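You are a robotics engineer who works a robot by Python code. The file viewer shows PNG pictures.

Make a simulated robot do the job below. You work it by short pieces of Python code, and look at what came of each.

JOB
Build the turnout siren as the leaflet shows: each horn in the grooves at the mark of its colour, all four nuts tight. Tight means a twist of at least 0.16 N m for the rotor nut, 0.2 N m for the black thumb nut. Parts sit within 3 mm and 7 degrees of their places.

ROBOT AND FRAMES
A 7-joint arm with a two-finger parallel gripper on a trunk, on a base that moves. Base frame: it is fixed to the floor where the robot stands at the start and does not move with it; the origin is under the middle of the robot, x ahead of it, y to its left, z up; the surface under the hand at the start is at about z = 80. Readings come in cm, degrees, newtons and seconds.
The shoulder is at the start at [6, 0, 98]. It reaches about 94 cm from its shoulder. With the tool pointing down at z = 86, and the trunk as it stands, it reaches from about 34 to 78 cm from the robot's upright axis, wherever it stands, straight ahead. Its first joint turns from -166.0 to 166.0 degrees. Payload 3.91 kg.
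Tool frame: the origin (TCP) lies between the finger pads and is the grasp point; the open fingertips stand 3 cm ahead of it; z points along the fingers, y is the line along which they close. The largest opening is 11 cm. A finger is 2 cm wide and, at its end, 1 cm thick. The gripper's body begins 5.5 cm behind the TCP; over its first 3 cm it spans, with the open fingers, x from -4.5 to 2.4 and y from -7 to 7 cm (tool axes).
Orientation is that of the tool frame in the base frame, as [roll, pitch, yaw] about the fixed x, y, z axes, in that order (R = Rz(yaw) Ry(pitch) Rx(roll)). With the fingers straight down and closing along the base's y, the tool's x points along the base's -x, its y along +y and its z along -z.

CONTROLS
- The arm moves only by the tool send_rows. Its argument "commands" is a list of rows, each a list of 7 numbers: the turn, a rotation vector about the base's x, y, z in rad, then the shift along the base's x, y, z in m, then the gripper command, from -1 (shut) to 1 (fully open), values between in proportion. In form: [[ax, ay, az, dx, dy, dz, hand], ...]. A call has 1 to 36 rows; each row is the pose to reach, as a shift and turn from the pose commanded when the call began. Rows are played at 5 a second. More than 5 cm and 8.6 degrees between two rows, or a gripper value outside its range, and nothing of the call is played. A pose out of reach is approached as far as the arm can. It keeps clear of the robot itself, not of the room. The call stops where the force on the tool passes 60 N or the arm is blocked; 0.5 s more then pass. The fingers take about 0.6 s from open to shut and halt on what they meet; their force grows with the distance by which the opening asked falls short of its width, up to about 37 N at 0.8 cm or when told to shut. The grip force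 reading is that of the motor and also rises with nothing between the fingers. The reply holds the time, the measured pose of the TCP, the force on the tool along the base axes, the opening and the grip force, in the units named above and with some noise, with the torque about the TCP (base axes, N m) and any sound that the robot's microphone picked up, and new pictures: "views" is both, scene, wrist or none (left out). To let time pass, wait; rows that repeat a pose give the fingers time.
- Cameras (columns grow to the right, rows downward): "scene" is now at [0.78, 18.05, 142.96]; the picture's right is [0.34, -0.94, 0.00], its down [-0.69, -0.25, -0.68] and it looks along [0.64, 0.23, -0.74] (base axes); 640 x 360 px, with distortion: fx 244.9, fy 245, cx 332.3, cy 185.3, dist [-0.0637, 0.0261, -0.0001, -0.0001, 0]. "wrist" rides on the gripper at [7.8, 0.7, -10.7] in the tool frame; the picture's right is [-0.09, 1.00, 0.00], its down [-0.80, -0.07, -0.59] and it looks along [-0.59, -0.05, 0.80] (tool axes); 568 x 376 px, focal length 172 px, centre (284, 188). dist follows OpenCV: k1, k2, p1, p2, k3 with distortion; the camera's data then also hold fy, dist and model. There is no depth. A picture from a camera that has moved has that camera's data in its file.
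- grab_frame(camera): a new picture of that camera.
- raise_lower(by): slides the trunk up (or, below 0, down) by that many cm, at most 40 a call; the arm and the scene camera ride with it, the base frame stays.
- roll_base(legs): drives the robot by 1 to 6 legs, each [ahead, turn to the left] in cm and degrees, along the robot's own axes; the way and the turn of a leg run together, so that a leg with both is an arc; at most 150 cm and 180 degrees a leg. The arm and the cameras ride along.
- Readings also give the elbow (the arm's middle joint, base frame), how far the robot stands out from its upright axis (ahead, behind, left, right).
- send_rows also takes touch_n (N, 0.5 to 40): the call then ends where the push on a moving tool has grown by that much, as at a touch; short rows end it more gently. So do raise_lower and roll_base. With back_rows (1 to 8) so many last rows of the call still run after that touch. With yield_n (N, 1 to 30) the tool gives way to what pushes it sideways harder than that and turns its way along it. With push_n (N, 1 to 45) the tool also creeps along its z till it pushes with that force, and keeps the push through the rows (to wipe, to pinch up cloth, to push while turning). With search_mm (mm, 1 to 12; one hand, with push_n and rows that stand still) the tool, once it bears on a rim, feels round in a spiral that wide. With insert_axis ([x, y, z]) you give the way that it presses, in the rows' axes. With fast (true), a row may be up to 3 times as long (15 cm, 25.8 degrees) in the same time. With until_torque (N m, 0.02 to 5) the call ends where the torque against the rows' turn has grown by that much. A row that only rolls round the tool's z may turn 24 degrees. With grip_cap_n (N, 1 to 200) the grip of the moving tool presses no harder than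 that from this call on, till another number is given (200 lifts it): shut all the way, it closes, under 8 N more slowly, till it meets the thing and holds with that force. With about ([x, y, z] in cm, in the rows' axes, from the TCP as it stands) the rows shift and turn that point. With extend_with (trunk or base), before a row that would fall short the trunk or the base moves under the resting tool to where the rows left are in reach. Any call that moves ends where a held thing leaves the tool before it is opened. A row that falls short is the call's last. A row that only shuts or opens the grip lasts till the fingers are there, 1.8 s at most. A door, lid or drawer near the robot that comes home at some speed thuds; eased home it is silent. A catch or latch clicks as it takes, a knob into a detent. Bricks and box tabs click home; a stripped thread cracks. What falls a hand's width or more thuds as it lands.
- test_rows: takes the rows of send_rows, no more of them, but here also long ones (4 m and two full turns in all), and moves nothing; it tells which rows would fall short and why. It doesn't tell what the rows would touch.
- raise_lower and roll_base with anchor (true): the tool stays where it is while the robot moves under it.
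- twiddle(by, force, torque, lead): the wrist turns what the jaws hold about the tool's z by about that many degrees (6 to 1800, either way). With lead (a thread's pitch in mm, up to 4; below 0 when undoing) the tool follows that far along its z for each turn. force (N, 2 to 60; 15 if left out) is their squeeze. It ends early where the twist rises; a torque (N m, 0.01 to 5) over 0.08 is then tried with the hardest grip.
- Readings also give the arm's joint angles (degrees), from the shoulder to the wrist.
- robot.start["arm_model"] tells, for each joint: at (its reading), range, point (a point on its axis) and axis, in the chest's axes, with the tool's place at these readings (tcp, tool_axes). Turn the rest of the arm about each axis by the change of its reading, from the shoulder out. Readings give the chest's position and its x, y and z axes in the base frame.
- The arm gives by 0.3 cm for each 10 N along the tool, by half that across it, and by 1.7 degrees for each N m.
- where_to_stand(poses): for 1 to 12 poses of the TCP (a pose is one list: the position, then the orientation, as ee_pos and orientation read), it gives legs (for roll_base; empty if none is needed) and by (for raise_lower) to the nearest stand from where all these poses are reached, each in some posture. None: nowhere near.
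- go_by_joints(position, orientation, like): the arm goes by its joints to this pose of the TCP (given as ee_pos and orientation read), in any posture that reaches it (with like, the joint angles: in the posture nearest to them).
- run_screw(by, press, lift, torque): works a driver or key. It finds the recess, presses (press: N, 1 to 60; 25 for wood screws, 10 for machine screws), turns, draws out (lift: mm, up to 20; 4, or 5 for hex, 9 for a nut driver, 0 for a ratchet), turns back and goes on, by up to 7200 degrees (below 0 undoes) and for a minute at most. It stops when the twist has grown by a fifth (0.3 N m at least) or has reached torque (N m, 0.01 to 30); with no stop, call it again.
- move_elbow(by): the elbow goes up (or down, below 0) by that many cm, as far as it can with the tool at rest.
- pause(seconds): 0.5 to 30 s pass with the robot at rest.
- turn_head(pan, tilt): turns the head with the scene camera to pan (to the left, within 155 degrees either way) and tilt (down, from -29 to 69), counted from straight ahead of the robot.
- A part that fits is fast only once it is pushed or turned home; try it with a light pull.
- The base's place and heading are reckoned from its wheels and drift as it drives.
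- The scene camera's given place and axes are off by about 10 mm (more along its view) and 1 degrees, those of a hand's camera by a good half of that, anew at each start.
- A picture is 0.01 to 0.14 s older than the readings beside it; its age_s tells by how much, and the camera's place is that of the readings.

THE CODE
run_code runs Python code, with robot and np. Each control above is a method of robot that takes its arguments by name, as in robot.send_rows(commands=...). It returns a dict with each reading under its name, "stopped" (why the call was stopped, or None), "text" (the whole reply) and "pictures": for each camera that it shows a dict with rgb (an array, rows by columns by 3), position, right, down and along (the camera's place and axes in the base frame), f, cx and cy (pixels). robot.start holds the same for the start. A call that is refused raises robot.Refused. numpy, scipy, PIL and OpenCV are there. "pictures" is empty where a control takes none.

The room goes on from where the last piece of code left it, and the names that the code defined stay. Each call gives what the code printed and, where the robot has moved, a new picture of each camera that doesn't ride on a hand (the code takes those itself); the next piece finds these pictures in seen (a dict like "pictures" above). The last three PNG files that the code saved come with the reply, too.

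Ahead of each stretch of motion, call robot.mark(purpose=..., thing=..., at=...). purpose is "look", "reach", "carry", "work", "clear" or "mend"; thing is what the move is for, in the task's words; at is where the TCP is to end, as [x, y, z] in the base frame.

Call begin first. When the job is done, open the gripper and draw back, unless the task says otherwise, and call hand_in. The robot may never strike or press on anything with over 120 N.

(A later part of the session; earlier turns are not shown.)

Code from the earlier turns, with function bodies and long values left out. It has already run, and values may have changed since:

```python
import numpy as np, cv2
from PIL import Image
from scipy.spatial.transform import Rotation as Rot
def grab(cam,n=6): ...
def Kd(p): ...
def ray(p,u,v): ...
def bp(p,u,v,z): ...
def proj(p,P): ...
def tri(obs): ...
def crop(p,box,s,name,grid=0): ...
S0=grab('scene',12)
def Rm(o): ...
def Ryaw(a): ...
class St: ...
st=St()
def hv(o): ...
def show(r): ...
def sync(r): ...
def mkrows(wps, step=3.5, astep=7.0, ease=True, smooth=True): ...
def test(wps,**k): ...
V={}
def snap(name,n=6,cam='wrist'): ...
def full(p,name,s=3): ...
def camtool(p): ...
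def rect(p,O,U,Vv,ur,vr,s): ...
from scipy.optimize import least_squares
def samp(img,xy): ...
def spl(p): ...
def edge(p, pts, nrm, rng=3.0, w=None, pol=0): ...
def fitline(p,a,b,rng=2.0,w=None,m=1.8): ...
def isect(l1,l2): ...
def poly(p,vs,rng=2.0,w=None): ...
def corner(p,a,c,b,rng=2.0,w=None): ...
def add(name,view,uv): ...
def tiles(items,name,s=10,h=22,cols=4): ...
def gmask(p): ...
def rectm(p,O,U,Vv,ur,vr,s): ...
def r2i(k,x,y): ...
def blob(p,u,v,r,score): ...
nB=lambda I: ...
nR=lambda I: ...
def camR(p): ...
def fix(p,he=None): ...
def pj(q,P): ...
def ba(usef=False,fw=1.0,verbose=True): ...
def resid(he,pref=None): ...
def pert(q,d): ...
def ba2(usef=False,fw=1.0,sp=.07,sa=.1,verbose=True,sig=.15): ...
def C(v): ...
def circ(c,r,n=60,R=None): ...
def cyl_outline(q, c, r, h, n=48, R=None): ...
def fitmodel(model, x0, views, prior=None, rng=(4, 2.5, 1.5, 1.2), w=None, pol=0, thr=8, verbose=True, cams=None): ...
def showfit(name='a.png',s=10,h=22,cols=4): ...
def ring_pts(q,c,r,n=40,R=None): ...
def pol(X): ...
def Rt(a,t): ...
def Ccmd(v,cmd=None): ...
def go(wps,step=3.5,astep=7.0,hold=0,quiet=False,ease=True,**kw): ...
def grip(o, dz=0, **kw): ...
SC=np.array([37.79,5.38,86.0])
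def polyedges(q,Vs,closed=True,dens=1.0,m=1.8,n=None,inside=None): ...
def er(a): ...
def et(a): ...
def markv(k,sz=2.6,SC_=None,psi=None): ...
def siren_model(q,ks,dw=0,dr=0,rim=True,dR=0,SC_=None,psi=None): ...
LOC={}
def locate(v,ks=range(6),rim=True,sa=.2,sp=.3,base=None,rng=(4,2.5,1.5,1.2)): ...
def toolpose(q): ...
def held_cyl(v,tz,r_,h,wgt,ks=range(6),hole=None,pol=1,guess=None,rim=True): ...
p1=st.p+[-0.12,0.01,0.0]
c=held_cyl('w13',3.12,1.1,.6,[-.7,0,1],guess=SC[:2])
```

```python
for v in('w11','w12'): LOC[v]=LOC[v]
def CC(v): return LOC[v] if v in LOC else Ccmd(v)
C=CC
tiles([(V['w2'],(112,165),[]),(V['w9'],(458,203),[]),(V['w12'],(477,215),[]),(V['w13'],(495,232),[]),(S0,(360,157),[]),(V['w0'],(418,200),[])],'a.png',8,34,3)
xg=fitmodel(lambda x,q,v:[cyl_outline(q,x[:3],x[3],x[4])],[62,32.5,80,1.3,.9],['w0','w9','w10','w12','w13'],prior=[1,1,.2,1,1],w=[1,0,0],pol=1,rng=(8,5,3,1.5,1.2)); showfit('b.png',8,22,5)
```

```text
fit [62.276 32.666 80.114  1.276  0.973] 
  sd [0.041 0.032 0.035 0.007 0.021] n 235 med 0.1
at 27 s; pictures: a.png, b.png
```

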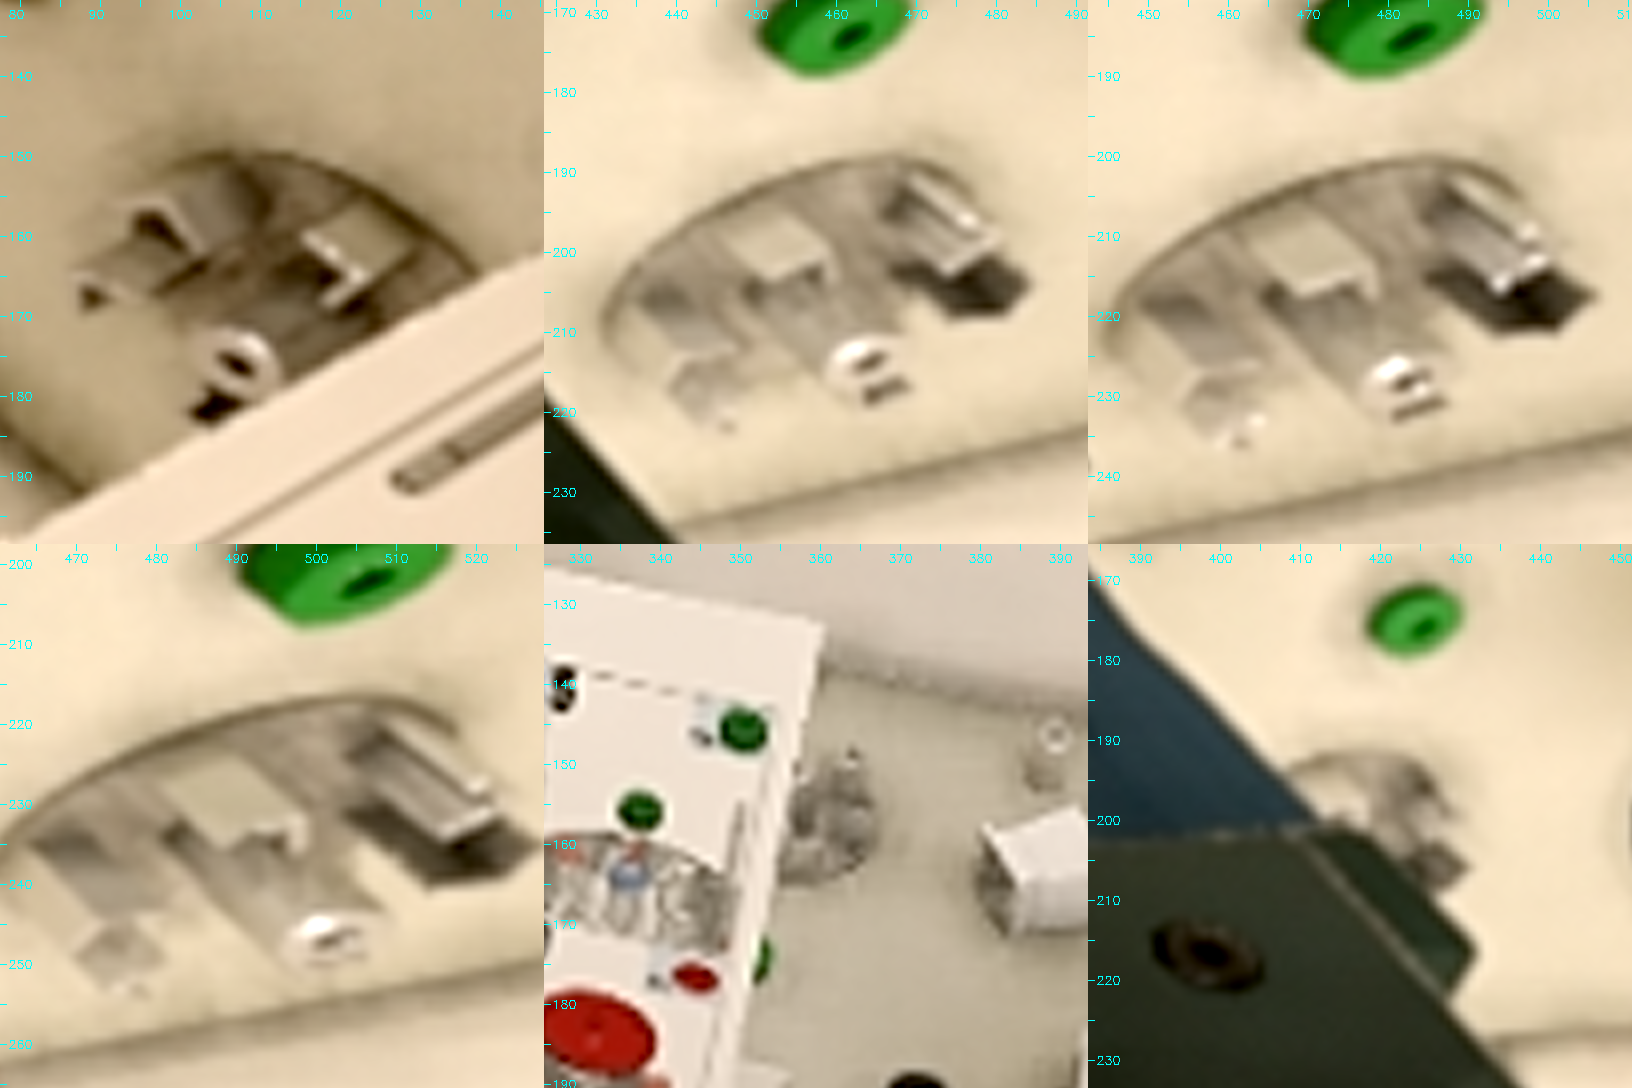

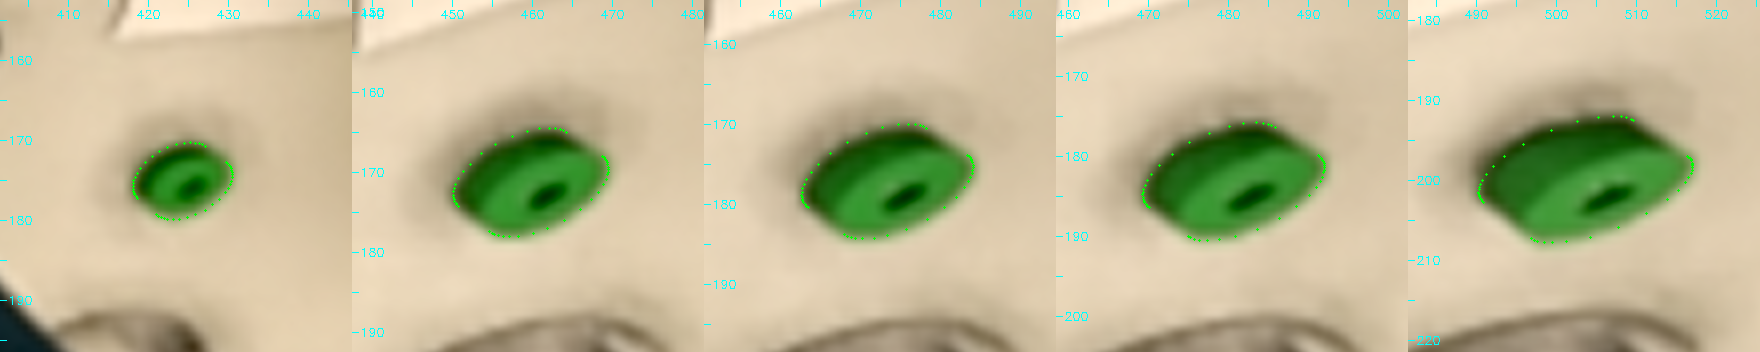

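```python
X,e=tri([(C('w2'),107.2,176),(C('w9'),463.7,213.7),(C('w12'),482.3,228.3),(C('w13'),501.7,247.2)]);print('hub top',X.round(2),e)
for v,pts in (('w9',[(432,205),(450,191),(466,188)]),('w2',[(108,149.5),(120,151),(136,163)])):
    for u in pts: d=bp(C(v),*u,80.0); print(v,d.round(1),np.hypot(*(d-X)[:2]).round(2))
print('leaf TR',tri([(C('w0'),555,221),(C('w2'),14,235.5)]))
print('leaf BR',tri([(C('w0'),450.5,69.5),(C('w2'),260,99.3),(C('w9'),453,29)]))
print('leaf foot',tri([(C('w0'),416,156.5),(C('w2'),168,129),(C('w9'),437,154.5),(C('w1'),314.5,203)]))
print('strut',tri([(C('w0'),451,150),(C('w9'),495.5,131),(C('w12'),524.5,139)]))
AM=robot.start['arm_model']
def fk(q,chest=(0,0,98)):
    pts=np.array(AM['point'],float); ax=np.array(AM['axis'],float); T=np.array(AM['tcp'],float); TA=np.array(AM['tool_axes'],float)
    for i in range(7):
        R=Rot.from_rotvec(ax[i]/np.linalg.norm(ax[i])*np.radians(q[i]-AM['at'][i])); o=pts[i].copy()
        pts[i+1:]=R.apply(pts[i+1:]-o)+o if i<6 else pts[i+1:]; 
        if i<6: ax[i+1:]=R.apply(ax[i+1:])
        T=R.apply(T-o)+o; TA=R.apply(TA)
    return pts+chest,ax,T+chest,TA
pts,ax,T,TA=fk(st.last['joint angles']); print(T,st.last['ee_pos'],pts[3],st.last['elbow'])
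# overlay of the arm's axes on a scene picture, to judge the links' thickness
S2=snap('s2',4,'scene')
crop(S2,(380,60,640,300),5,'a.png',20)
print(proj(S2,pts).round(0), np.linalg.norm(pts-S2['position'],axis=1).round(0))
```

```text
hub top [72.89 33.29 83.27] [array([-1.2,  0.1]), array([-0.2, -0.4]), array([-0.1, -0.2]), array([ 0.5, -0.3])]
w9 [71.7 29.  80. ] 4.48
w9 [68.3 32.2 80. ] 4.7
w9 [68.8 35.3 80. ] 4.54
w2 [71.3 29.1 80. ] 4.52
w2 [69.2 30.  80. ] 5.0
w2 [68.  33.2 80. ] 4.87
leaf TR (array([ 52.50166882,  28.54294677, 106.30596528]), [array([-0.6, -0.4]), array([-1. ,  0.9])])
leaf BR (array([37.43894529, 28.03865509, 80.55058453]), [array([ 0.2, -0.1]), array([-0.6,  0.1]), array([-0.2, -0.9])])
leaf foot (array([56.3472736 , 28.51110274, 80.24522635]), [array([ 0.1, -0.1]), array([-0.1,  0.1]), array([ 0.7, -0.3]), array([-0.4, -0.1])])
strut (array([55.12720559, 36.61520691, 80.47615262]), [array([0.2, 0.1]), array([-0.6, -0.4]), array([0.2, 0.4])])
[37.72817883  5.35265671 89.33663163] [37.6, 5.33, 89.24] [ 12.71514284   1.46564377 135.5686055 ] [12.88, 1.79, 135.77]
[[433. 411.]
 [469. 415.]
 [514. 407.]
 [987. 216.]
 [575. 167.]
 [461. 191.]
 [449. 212.]] [64. 49. 39. 22. 30. 50. 55.]
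at 27 s; pictures: a.png
```

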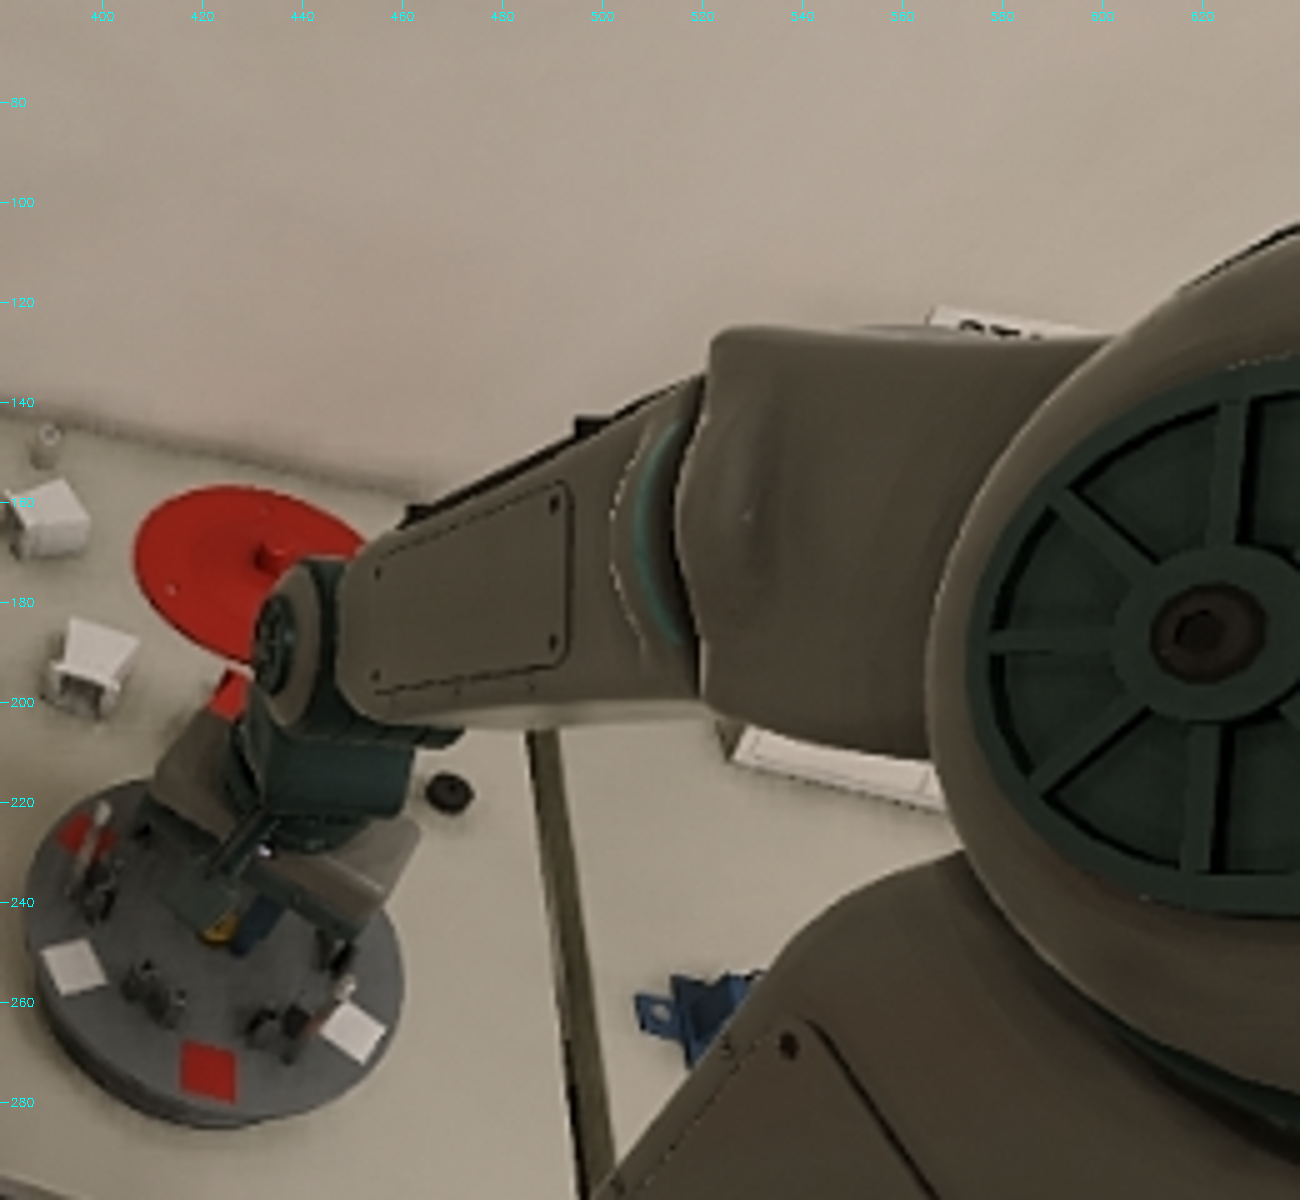

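```python
robot.mark(purpose='clear',thing='gold collar',at=[37.7,5.3,114])
p0=st.p.copy()
rows,poses=mkrows([(p0+[0,0,3],None,3.4),(p0+[0,0,6.5],Ryaw(-10),4.0)],step=2.5)
rows=[[0,0,0,0,0,0,hv(3.4)]]+[r_[:6]+[max(r_[6],hv(3.4))] for r_ in rows]
r=robot.send_rows(commands=rows); show(r); st.last=r; st.p,st.R,st.open=poses[-1]
snap('w14'); tiles([(V['w14'],(283,135),[])],'b.png',10,40)
r=robot.raise_lower(by=18.4); show(r); st.last=r; st.p=st.p+[0,0,18.4]; print(r['trunk travel left (down, up)'],r['chest position'],r['stands out'])
robot.mark(purpose='look',thing='floor behind the robot',at=st.p.round(1).tolist())
r=robot.turn_head(pan=140,tilt=55); print(r['stands out'])
Sb=r['pictures']['scene']
Image.fromarray(np.clip((Sb['rgb']/255)**0.6*255,0,255).astype(np.uint8)).resize((1280,720),Image.BICUBIC).save('a.png')
print({k:v for k,v in Sb.items() if k!='rgb'})
```

```text
t 28.5 stop: None | pos [37.59, 5.26, 95.82] ori [-179.8, 0.0, 170.2] F [0.1, -0.3, -0.2] T [-0.02, -0.03, 0.04] open 4.0 ff 0.1 q [-14.0, -1.4, -4.3, 131.5, -0.3, 49.9, 19.7]
    ["joints allow a turn about the tool's z of: [150.0, -190.0]"]
t 31.3 stop: None | pos [37.53, 5.41, 114.29] ori [-179.8, 0.0, 170.2] F [-0.2, -0.1, -0.5] T [0.01, -0.06, 0.0] open 4.0 ff 0.0 q [-12.1, -1.5, -2.4, 131.4, -0.2, 50.2, 19.7]
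[-60.9, 0.1] [-0.1, -0.07, 116.03] [42.7, 25.0, 26.8, 25.8]
[42.7, 25.0, 27.9, 25.8]
{'position': array([-13.83,  20.2 , 159.99]), 'right': array([ 0.6424,  0.7664, -0.0001]), 'down': array([ 0.6285, -0.5269, -0.5722]), 'along': array([-0.4386,  0.3675, -0.8201]), 'f': 244.9, 'cx': 332.3, 'cy': 185.3, 'fy': 245.0, 'dist': array([-0.0637,  0.0261, -0.0001, -0.0001,  0.    ]), 'model': 'radial', 'age_s': 0.044}
at 34 s; pictures: scene, b.png, a.png
```

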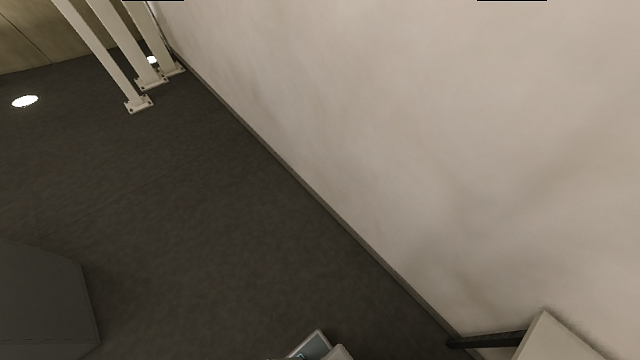

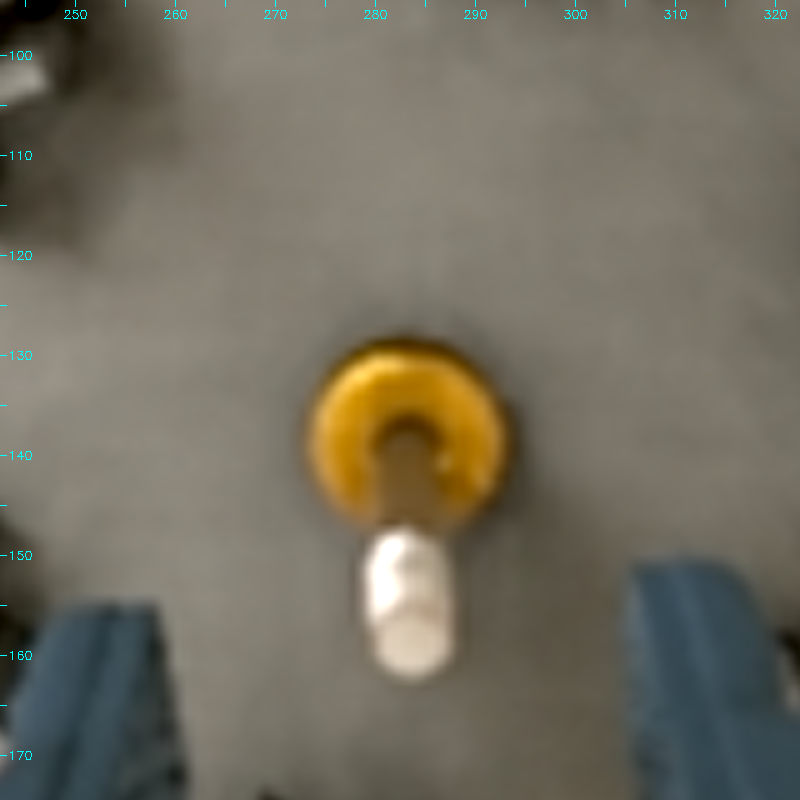

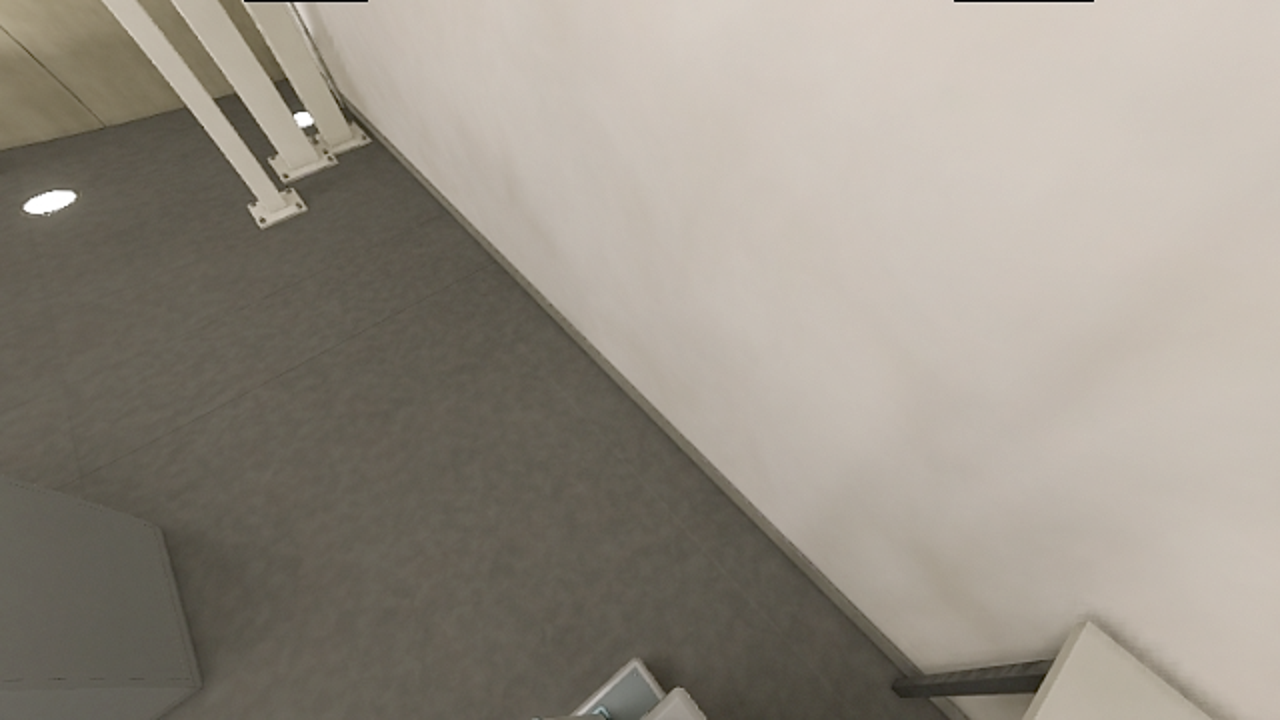

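```python
for uv in [(100,343),(80,263),(0,238),(0,343),(80,360),(131,113),(447,344),(319,329),(340,344),(250,135),(420,300)]:
    print(uv,[bp(Sb,*uv,z).round(0).tolist() for z in(0,20,45,60)])
crop({'rgb':np.clip((Sb['rgb']/255)**0.5*300-40,0,255).astype(np.uint8)},(0,200,380,360),4,'a.png',20)
w15=snap('w15'); Image.fromarray(np.clip((w15['f32']/255)**0.55*255,0,255).astype(np.uint8)).crop((0,0,568,250)).resize((1704,750),Image.BICUBIC).save('b.png')
a=np.vstack([V['w1']['f32'][:100],V['w2']['f32'][:100]]); Image.fromarray(np.clip((a/255)**0.5*255,0,255).astype(np.uint8)).resize((1704,600),Image.BICUBIC).save('c.png')
```

```text
(100, 343) [[-100.0, -78.0, 0.0], [-90.0, -66.0, 20.0], [-76.0, -51.0, 45.0], [-68.0, -41.0, 60.0]]
(80, 263) [[-160.0, -79.0, 0.0], [-141.0, -67.0, 20.0], [-119.0, -51.0, 45.0], [-105.0, -42.0, 60.0]]
(0, 238) [[-215.0, -117.0, 0.0], [-190.0, -100.0, 20.0], [-159.0, -79.0, 45.0], [-140.0, -66.0, 60.0]]
(0, 343) [[-136.0, -117.0, 0.0], [-121.0, -100.0, 20.0], [-102.0, -79.0, 45.0], [-90.0, -66.0, 60.0]]
(80, 360) [[-99.0, -88.0, 0.0], [-88.0, -74.0, 20.0], [-75.0, -57.0, 45.0], [-67.0, -47.0, 60.0]]
(131, 113) [[-306.0, -11.0, 0.0], [-269.0, -7.0, 20.0], [-224.0, -2.0, 45.0], [-196.0, 1.0, 60.0]]
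(447, 344) [[25.0, 72.0, 0.0], [20.0, 65.0, 20.0], [14.0, 57.0, 45.0], [10.0, 52.0, 60.0]]
(319, 329) [[-27.0, 22.0, 0.0], [-26.0, 21.0, 20.0], [-24.0, 21.0, 45.0], [-22.0, 21.0, 60.0]]
(340, 344) [[-14.0, 26.0, 0.0], [-14.0, 25.0, 20.0], [-14.0, 24.0, 45.0], [-14.0, 24.0, 60.0]]
(250, 135) [[-193.0, 70.0, 0.0], [-171.0, 63.0, 20.0], [-143.0, 56.0, 45.0], [-126.0, 51.0, 60.0]]
(420, 300) [[0.0, 78.0, 0.0], [-1.0, 71.0, 20.0], [-4.0, 62.0, 45.0], [-5.0, 56.0, 60.0]]
at 34 s; pictures: a.png, b.png, c.png
```

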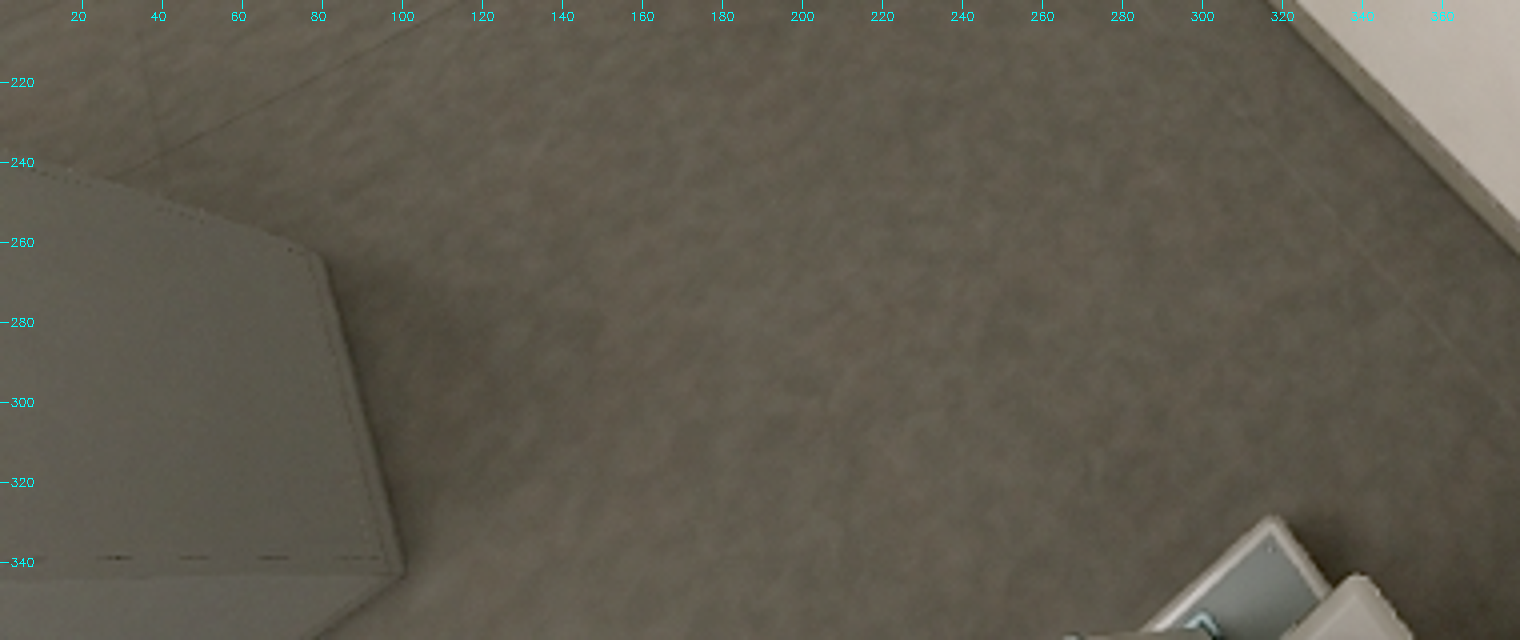

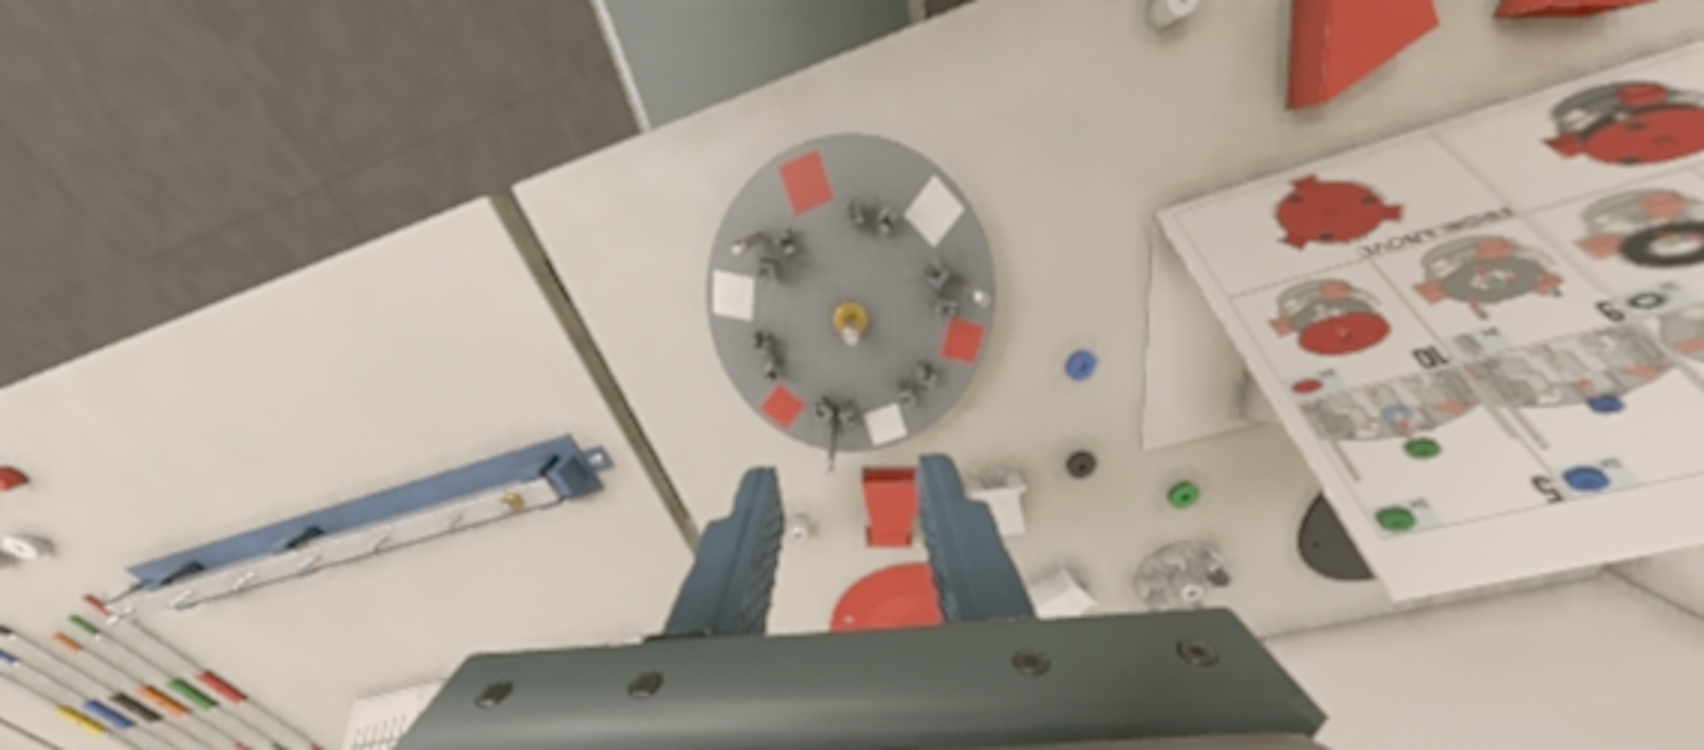

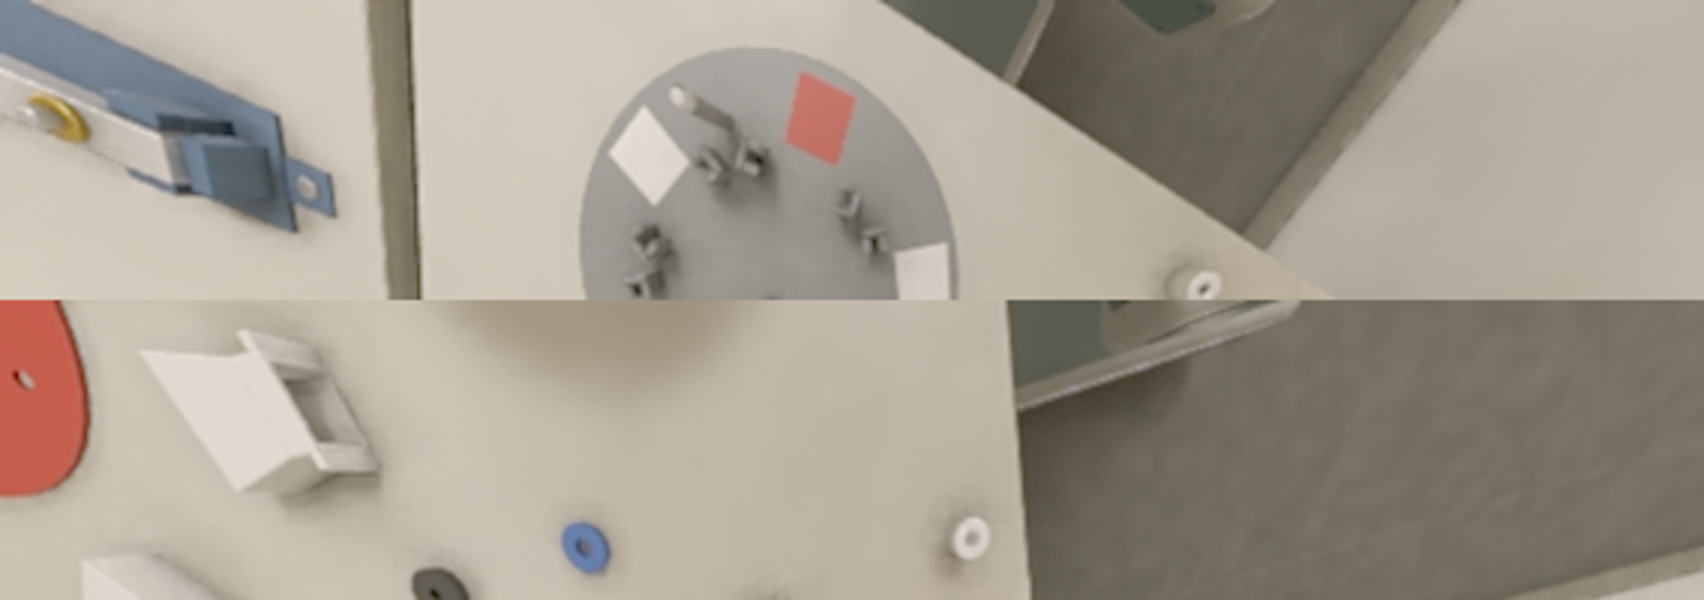

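```python
robot.mark(purpose='look',thing='bench',at=st.p.round(1).tolist())
r=robot.turn_head(pan=-5,tilt=58)
S3=snap('s3',5,'scene')
Image.fromarray(np.clip((S3['f32']/255)**0.6*255,0,255).astype(np.uint8)).resize((1600,900),Image.BICUBIC).save('a.png')
print(S3['position'])
```

```text
[  0.01  14.34 159.59]
at 36 s; pictures: scene, a.png
```

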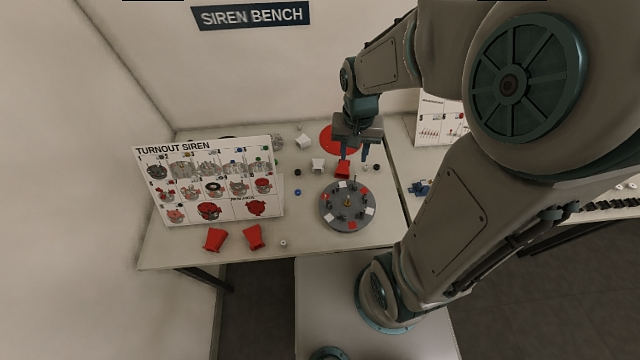

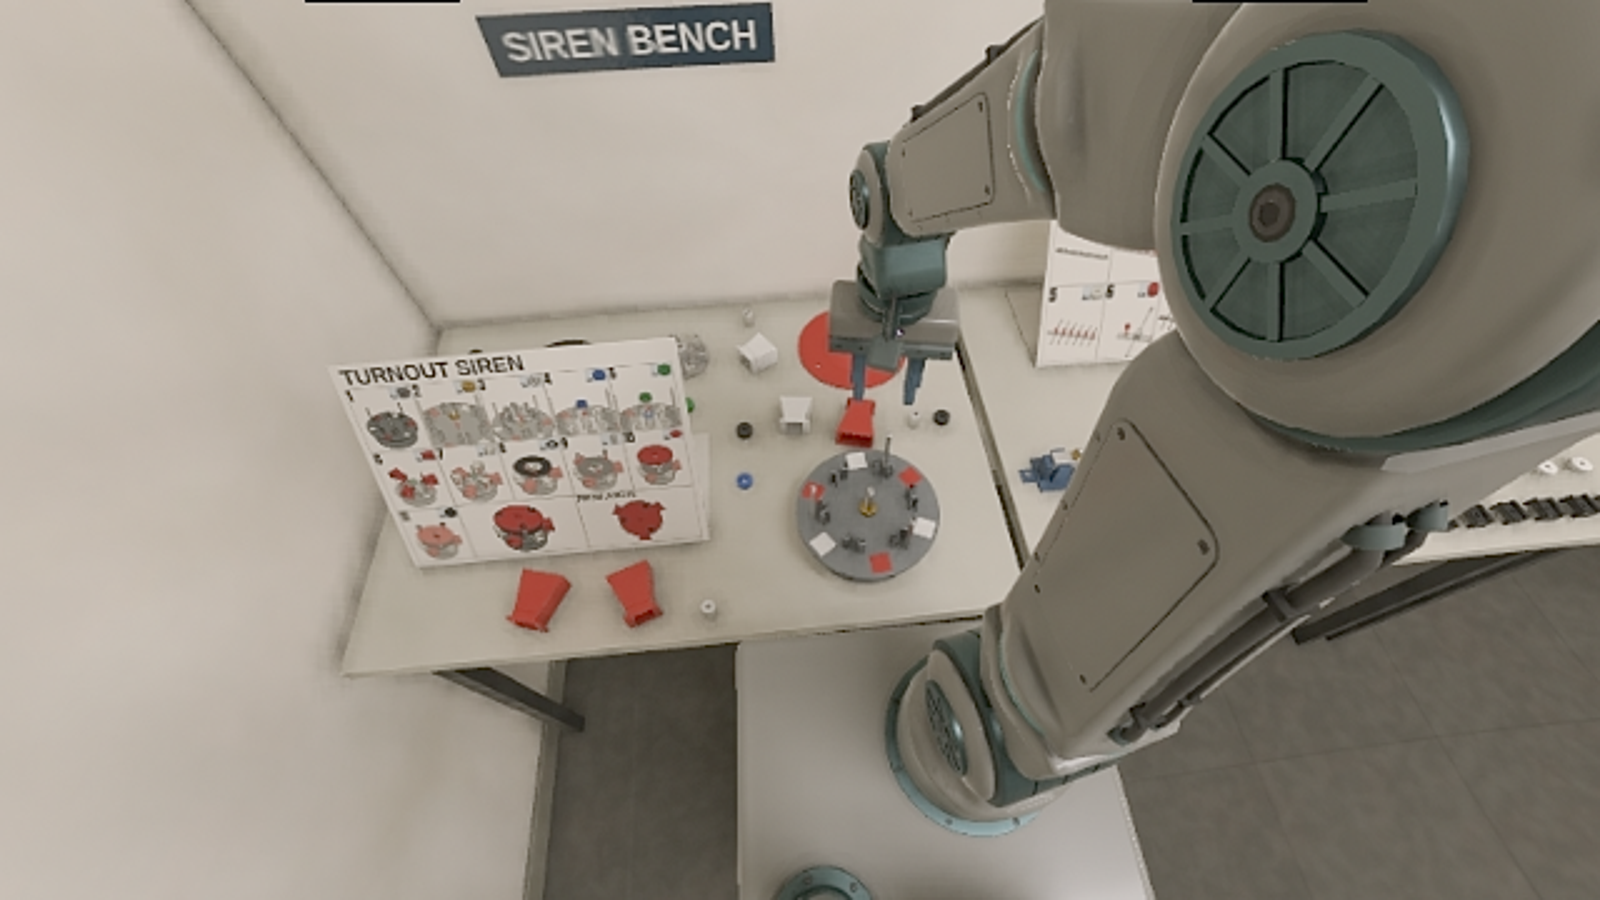

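```python
crop({'rgb':np.clip((S3['f32']/255)**0.6*255,0,255).astype(np.uint8)},(270,230,480,360),7,'a.png',10)
pts=[(354.3,293),(357,278),(366,264),(360,314),(375,329),(395,334),(410,330)]
def rr(x): return [np.hypot(*(bp(S3,*p,x[0])[:2]-[6,0]))-x[1] for p in pts]
s=least_squares(rr,[90,9]); print(s.x,s.fun.round(2)); zd=s.x[0]
for uv in [(295,259),(296,359),(380,248.5),(447,308),(461,358)]: print(uv,[bp(S3,*uv,z).round(1).tolist() for z in(zd-3,zd,zd+3)])
print('S0 corner',[bp(S0,337,308,z-18.4).round(1).tolist() for z in(zd-3,zd,zd+3)], bp(S0,420,340,zd-18.4))
print('table edge',bp(S3,200,267,80),bp(S3,390,242.5,80))
```

```text
[101.80662196   8.25178909] [ 0.7   0.88  1.1   0.28 -0.39 -1.12 -1.45]
(295, 259) [[17.2, 22.1, 98.8], [16.4, 21.7, 101.8], [15.5, 21.3, 104.8]]
(296, 359) [[-3.6, 22.2, 98.8], [-3.5, 21.8, 101.8], [-3.3, 21.4, 104.8]]
(380, 248.5) [[18.0, 0.6, 98.8], [17.1, 1.3, 101.8], [16.2, 2.0, 104.8]]
(447, 308) [[2.8, -12.1, 98.8], [2.7, -10.8, 101.8], [2.5, -9.5, 104.8]]
(461, 358) [[-6.7, -12.0, 98.8], [-6.4, -10.7, 101.8], [-6.1, -9.4, 104.8]]
S0 corner [[17.7, 23.0, 80.4], [16.9, 22.7, 83.4], [16.1, 22.5, 86.4]] [16.66560348  3.93328616 83.40662196]
table edge [22.35216653 55.25825543 80.        ] [25.27645472 -7.3951129  80.        ]
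at 36 s; pictures: a.png
```

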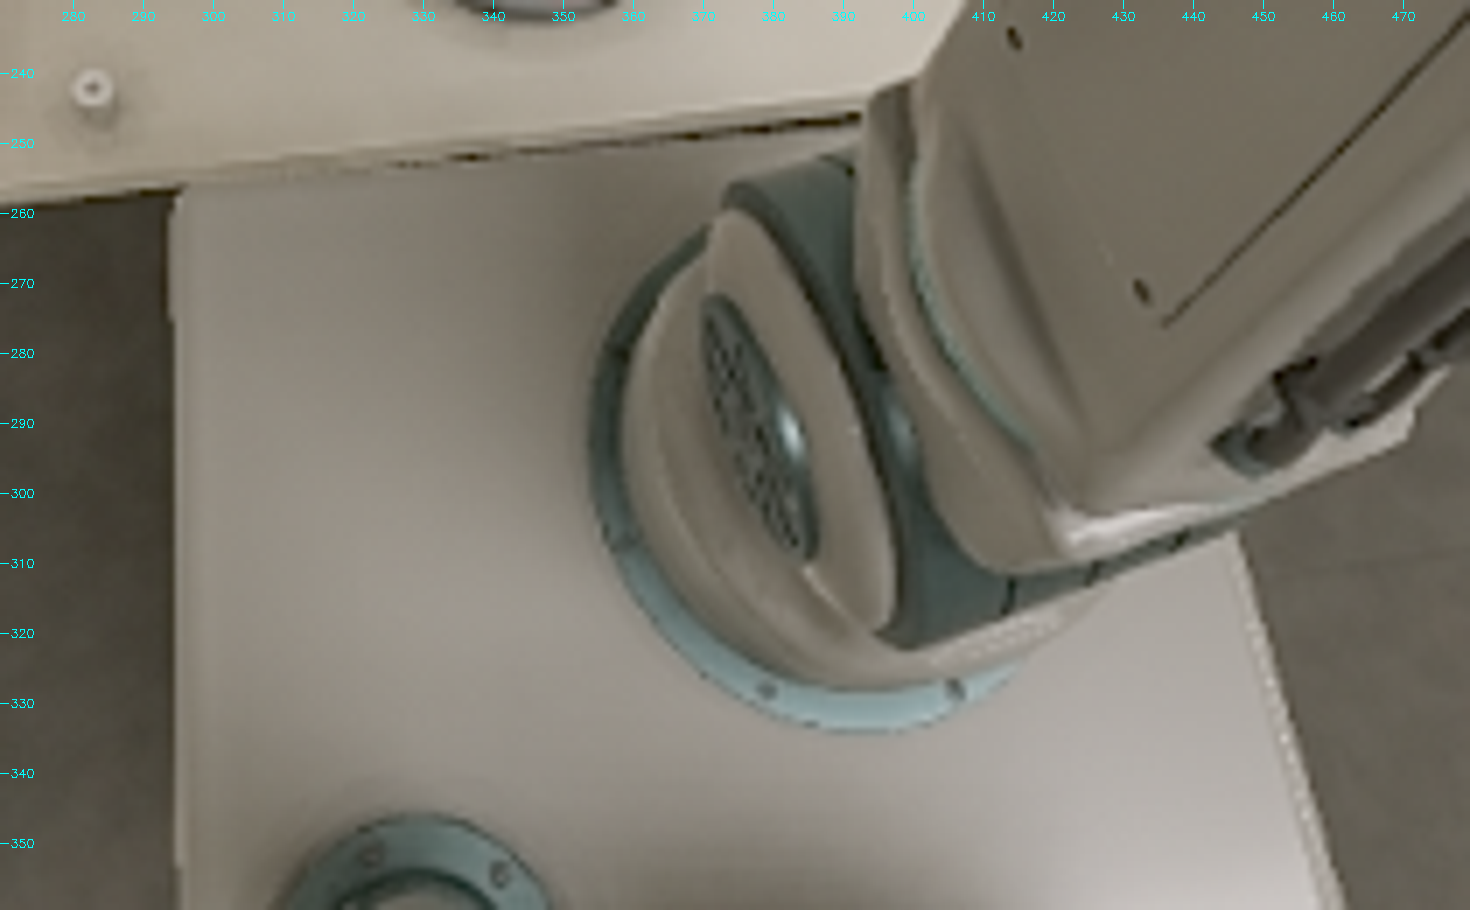

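```python
print('black3',bp(C('w0'),529,204.3,80.6).round(1))
for z in(82,82.5,83): print('spacer3',z,bp(C('w2'),20.5,131.5,z).round(1),'foot',bp(C('w2'),39,130,80).round(1))
print('spacer1',tri([(C('w1'),400.5,95.7),(C('w2'),323.3,78.7),(C('w15'),393.5,0.5)]))
print('spacer2',tri([(C('w0'),289.7,168.7),(C('w1'),186.7,159.3),(C('w15'),266,177)]))
print('ring',fitmodel(lambda x,q,v:[ring_pts(q,x[:3],x[3],90)+([1,0,0],1),ring_pts(q,x[:3],x[4],60)+([1,0,0],-1)],[69,52.5,80.3,9,4],['w0','w9','w15'],prior=[2,2,.2,2,2],rng=(8,5,3,1.5,1.2))); showfit('a.png',6,45,3)
for sy in(34,36,38,40):
    s=np.array([10,sy]); print(sy,{k:np.linalg.norm(np.array(v)-s).round(1) for k,v in dict(b3=(76,69.5),sp3=(79.3,22.5),cap=(71,5),b2=(56.7,-9.3),sp1=(27.3,27.8),rB=(29.5,38.5),rA=(30,51),sir=SC[:2]).items()})
```

```text
black3 [76.4 70.5 80.6]
spacer3 82 [81.6 21.8 82. ] foot [80.9 22.4 80. ]
spacer3 82.5 [80.8 21.8 82.5] foot [80.9 22.4 80. ]
spacer3 83 [80.  21.9 83. ] foot [80.9 22.4 80. ]
spacer1 (array([26.92408677, 27.38064419, 83.20111016]), [array([-1. ,  0.9]), array([-1.3, -0.3]), array([ 1.2, -3.4])])
spacer2 (array([55.93250009, -4.67022897, 82.49180823]), [array([ 0.1, -0.3]), array([ 0.2, -0.4]), array([-0. ,  0.6])])
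fit [69.054 53.255 80.899  9.216  3.754] 
  sd [0.077 0.105 0.073 0.031 0.024] n 175 med 0.23
ring [69.05368351 53.2552125  80.89937851  9.21611004  3.75401188]
34 {'b3': np.float64(74.9), 'sp3': np.float64(70.2), 'cap': np.float64(67.5), 'b2': np.float64(63.7), 'sp1': np.float64(18.4), 'rB': np.float64(20.0), 'rA': np.float64(26.2), 'sir': np.float64(39.9)}
36 {'b3': np.float64(74.0), 'sp3': np.float64(70.6), 'cap': np.float64(68.4), 'b2': np.float64(65.1), 'sp1': np.float64(19.1), 'rB': np.float64(19.7), 'rA': np.float64(25.0), 'sir': np.float64(41.4)}
38 {'b3': np.float64(73.1), 'sp3': np.float64(71.0), 'cap': np.float64(69.4), 'b2': np.float64(66.5), 'sp1': np.float64(20.1), 'rB': np.float64(19.5), 'rA': np.float64(23.9), 'sir': np.float64(42.9)}
40 {'b3': np.float64(72.3), 'sp3': np.float64(71.5), 'cap': np.float64(70.3), 'b2': np.float64(67.9), 'sp1': np.float64(21.2), 'rB': np.float64(19.6), 'rA': np.float64(22.8), 'sir': np.float64(44.4)}
at 36 s; pictures: a.png
```

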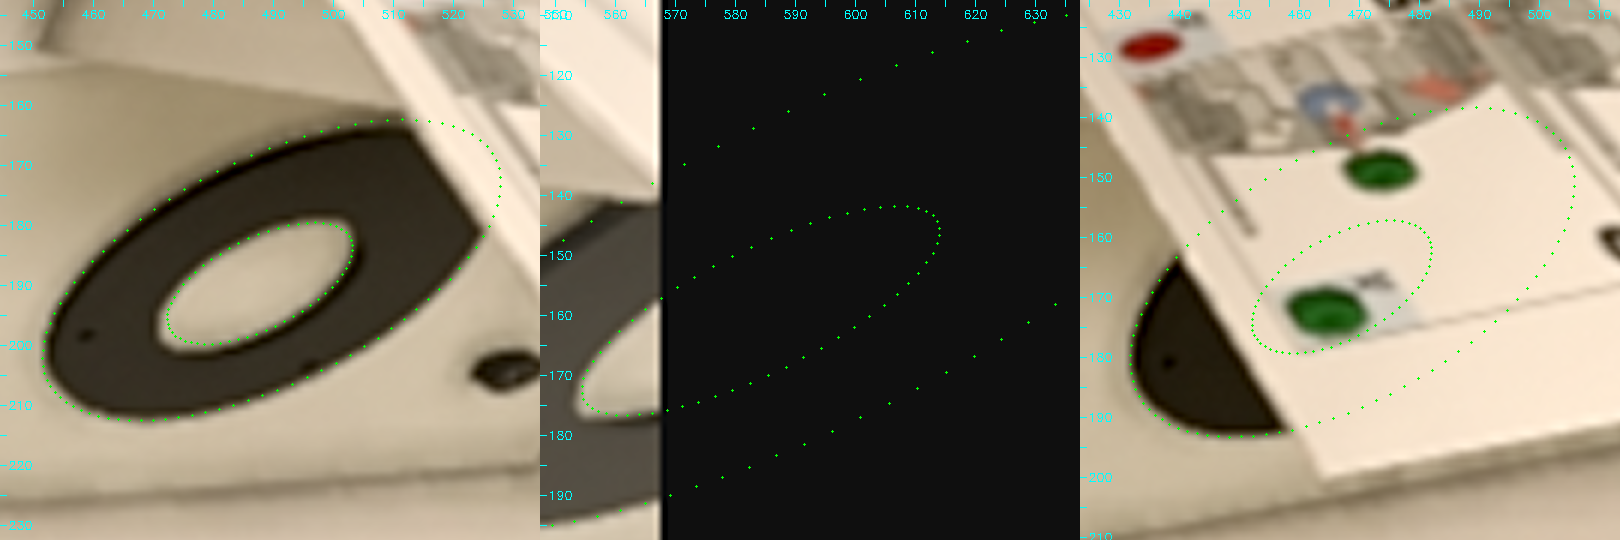

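```python
robot.mark(purpose='reach',thing='rotor',at=[72.9,33.3,85])
r=robot.roll_base(legs=[[-30,0],[0,70],[25.1,0],[30.5,-70]]); print(r['text']); st.last=r; sync(r)
w16=snap('w16'); full(w16,'a.png')
```

```text
time: 45.9
ee_pos: [38.65, 48.91, 114.37]
orientation: [-179.9, -0.1, 172.7]
wrist_force: [-0.1, -0.9, 0.3]
wrist_torque: [0.0, -0.01, -0.03]
opening: 4.0
finger_force: 0.0
joint angles: [-12.0, -1.5, -2.4, 131.2, -0.2, 50.4, 19.5]
elbow: [9.86, 42.77, 154.33]
trunk travel left (down, up): [-60.7, 0.3]
robot x, y, heading: [1.46, 42.15, 2.7]
stands out: [42.8, 25.1, 25.8, 25.8]
chest position: [1.25, 41.96, 116.15]
chest axes: [[0.999, 0.0437, 0.0002], [-0.0437, 0.999, -0.0001], [-0.0002, 0.0001, 1.0]]
head pan, tilt: [-5.1, 58.0]
at 46 s; pictures: scene, a.png
```

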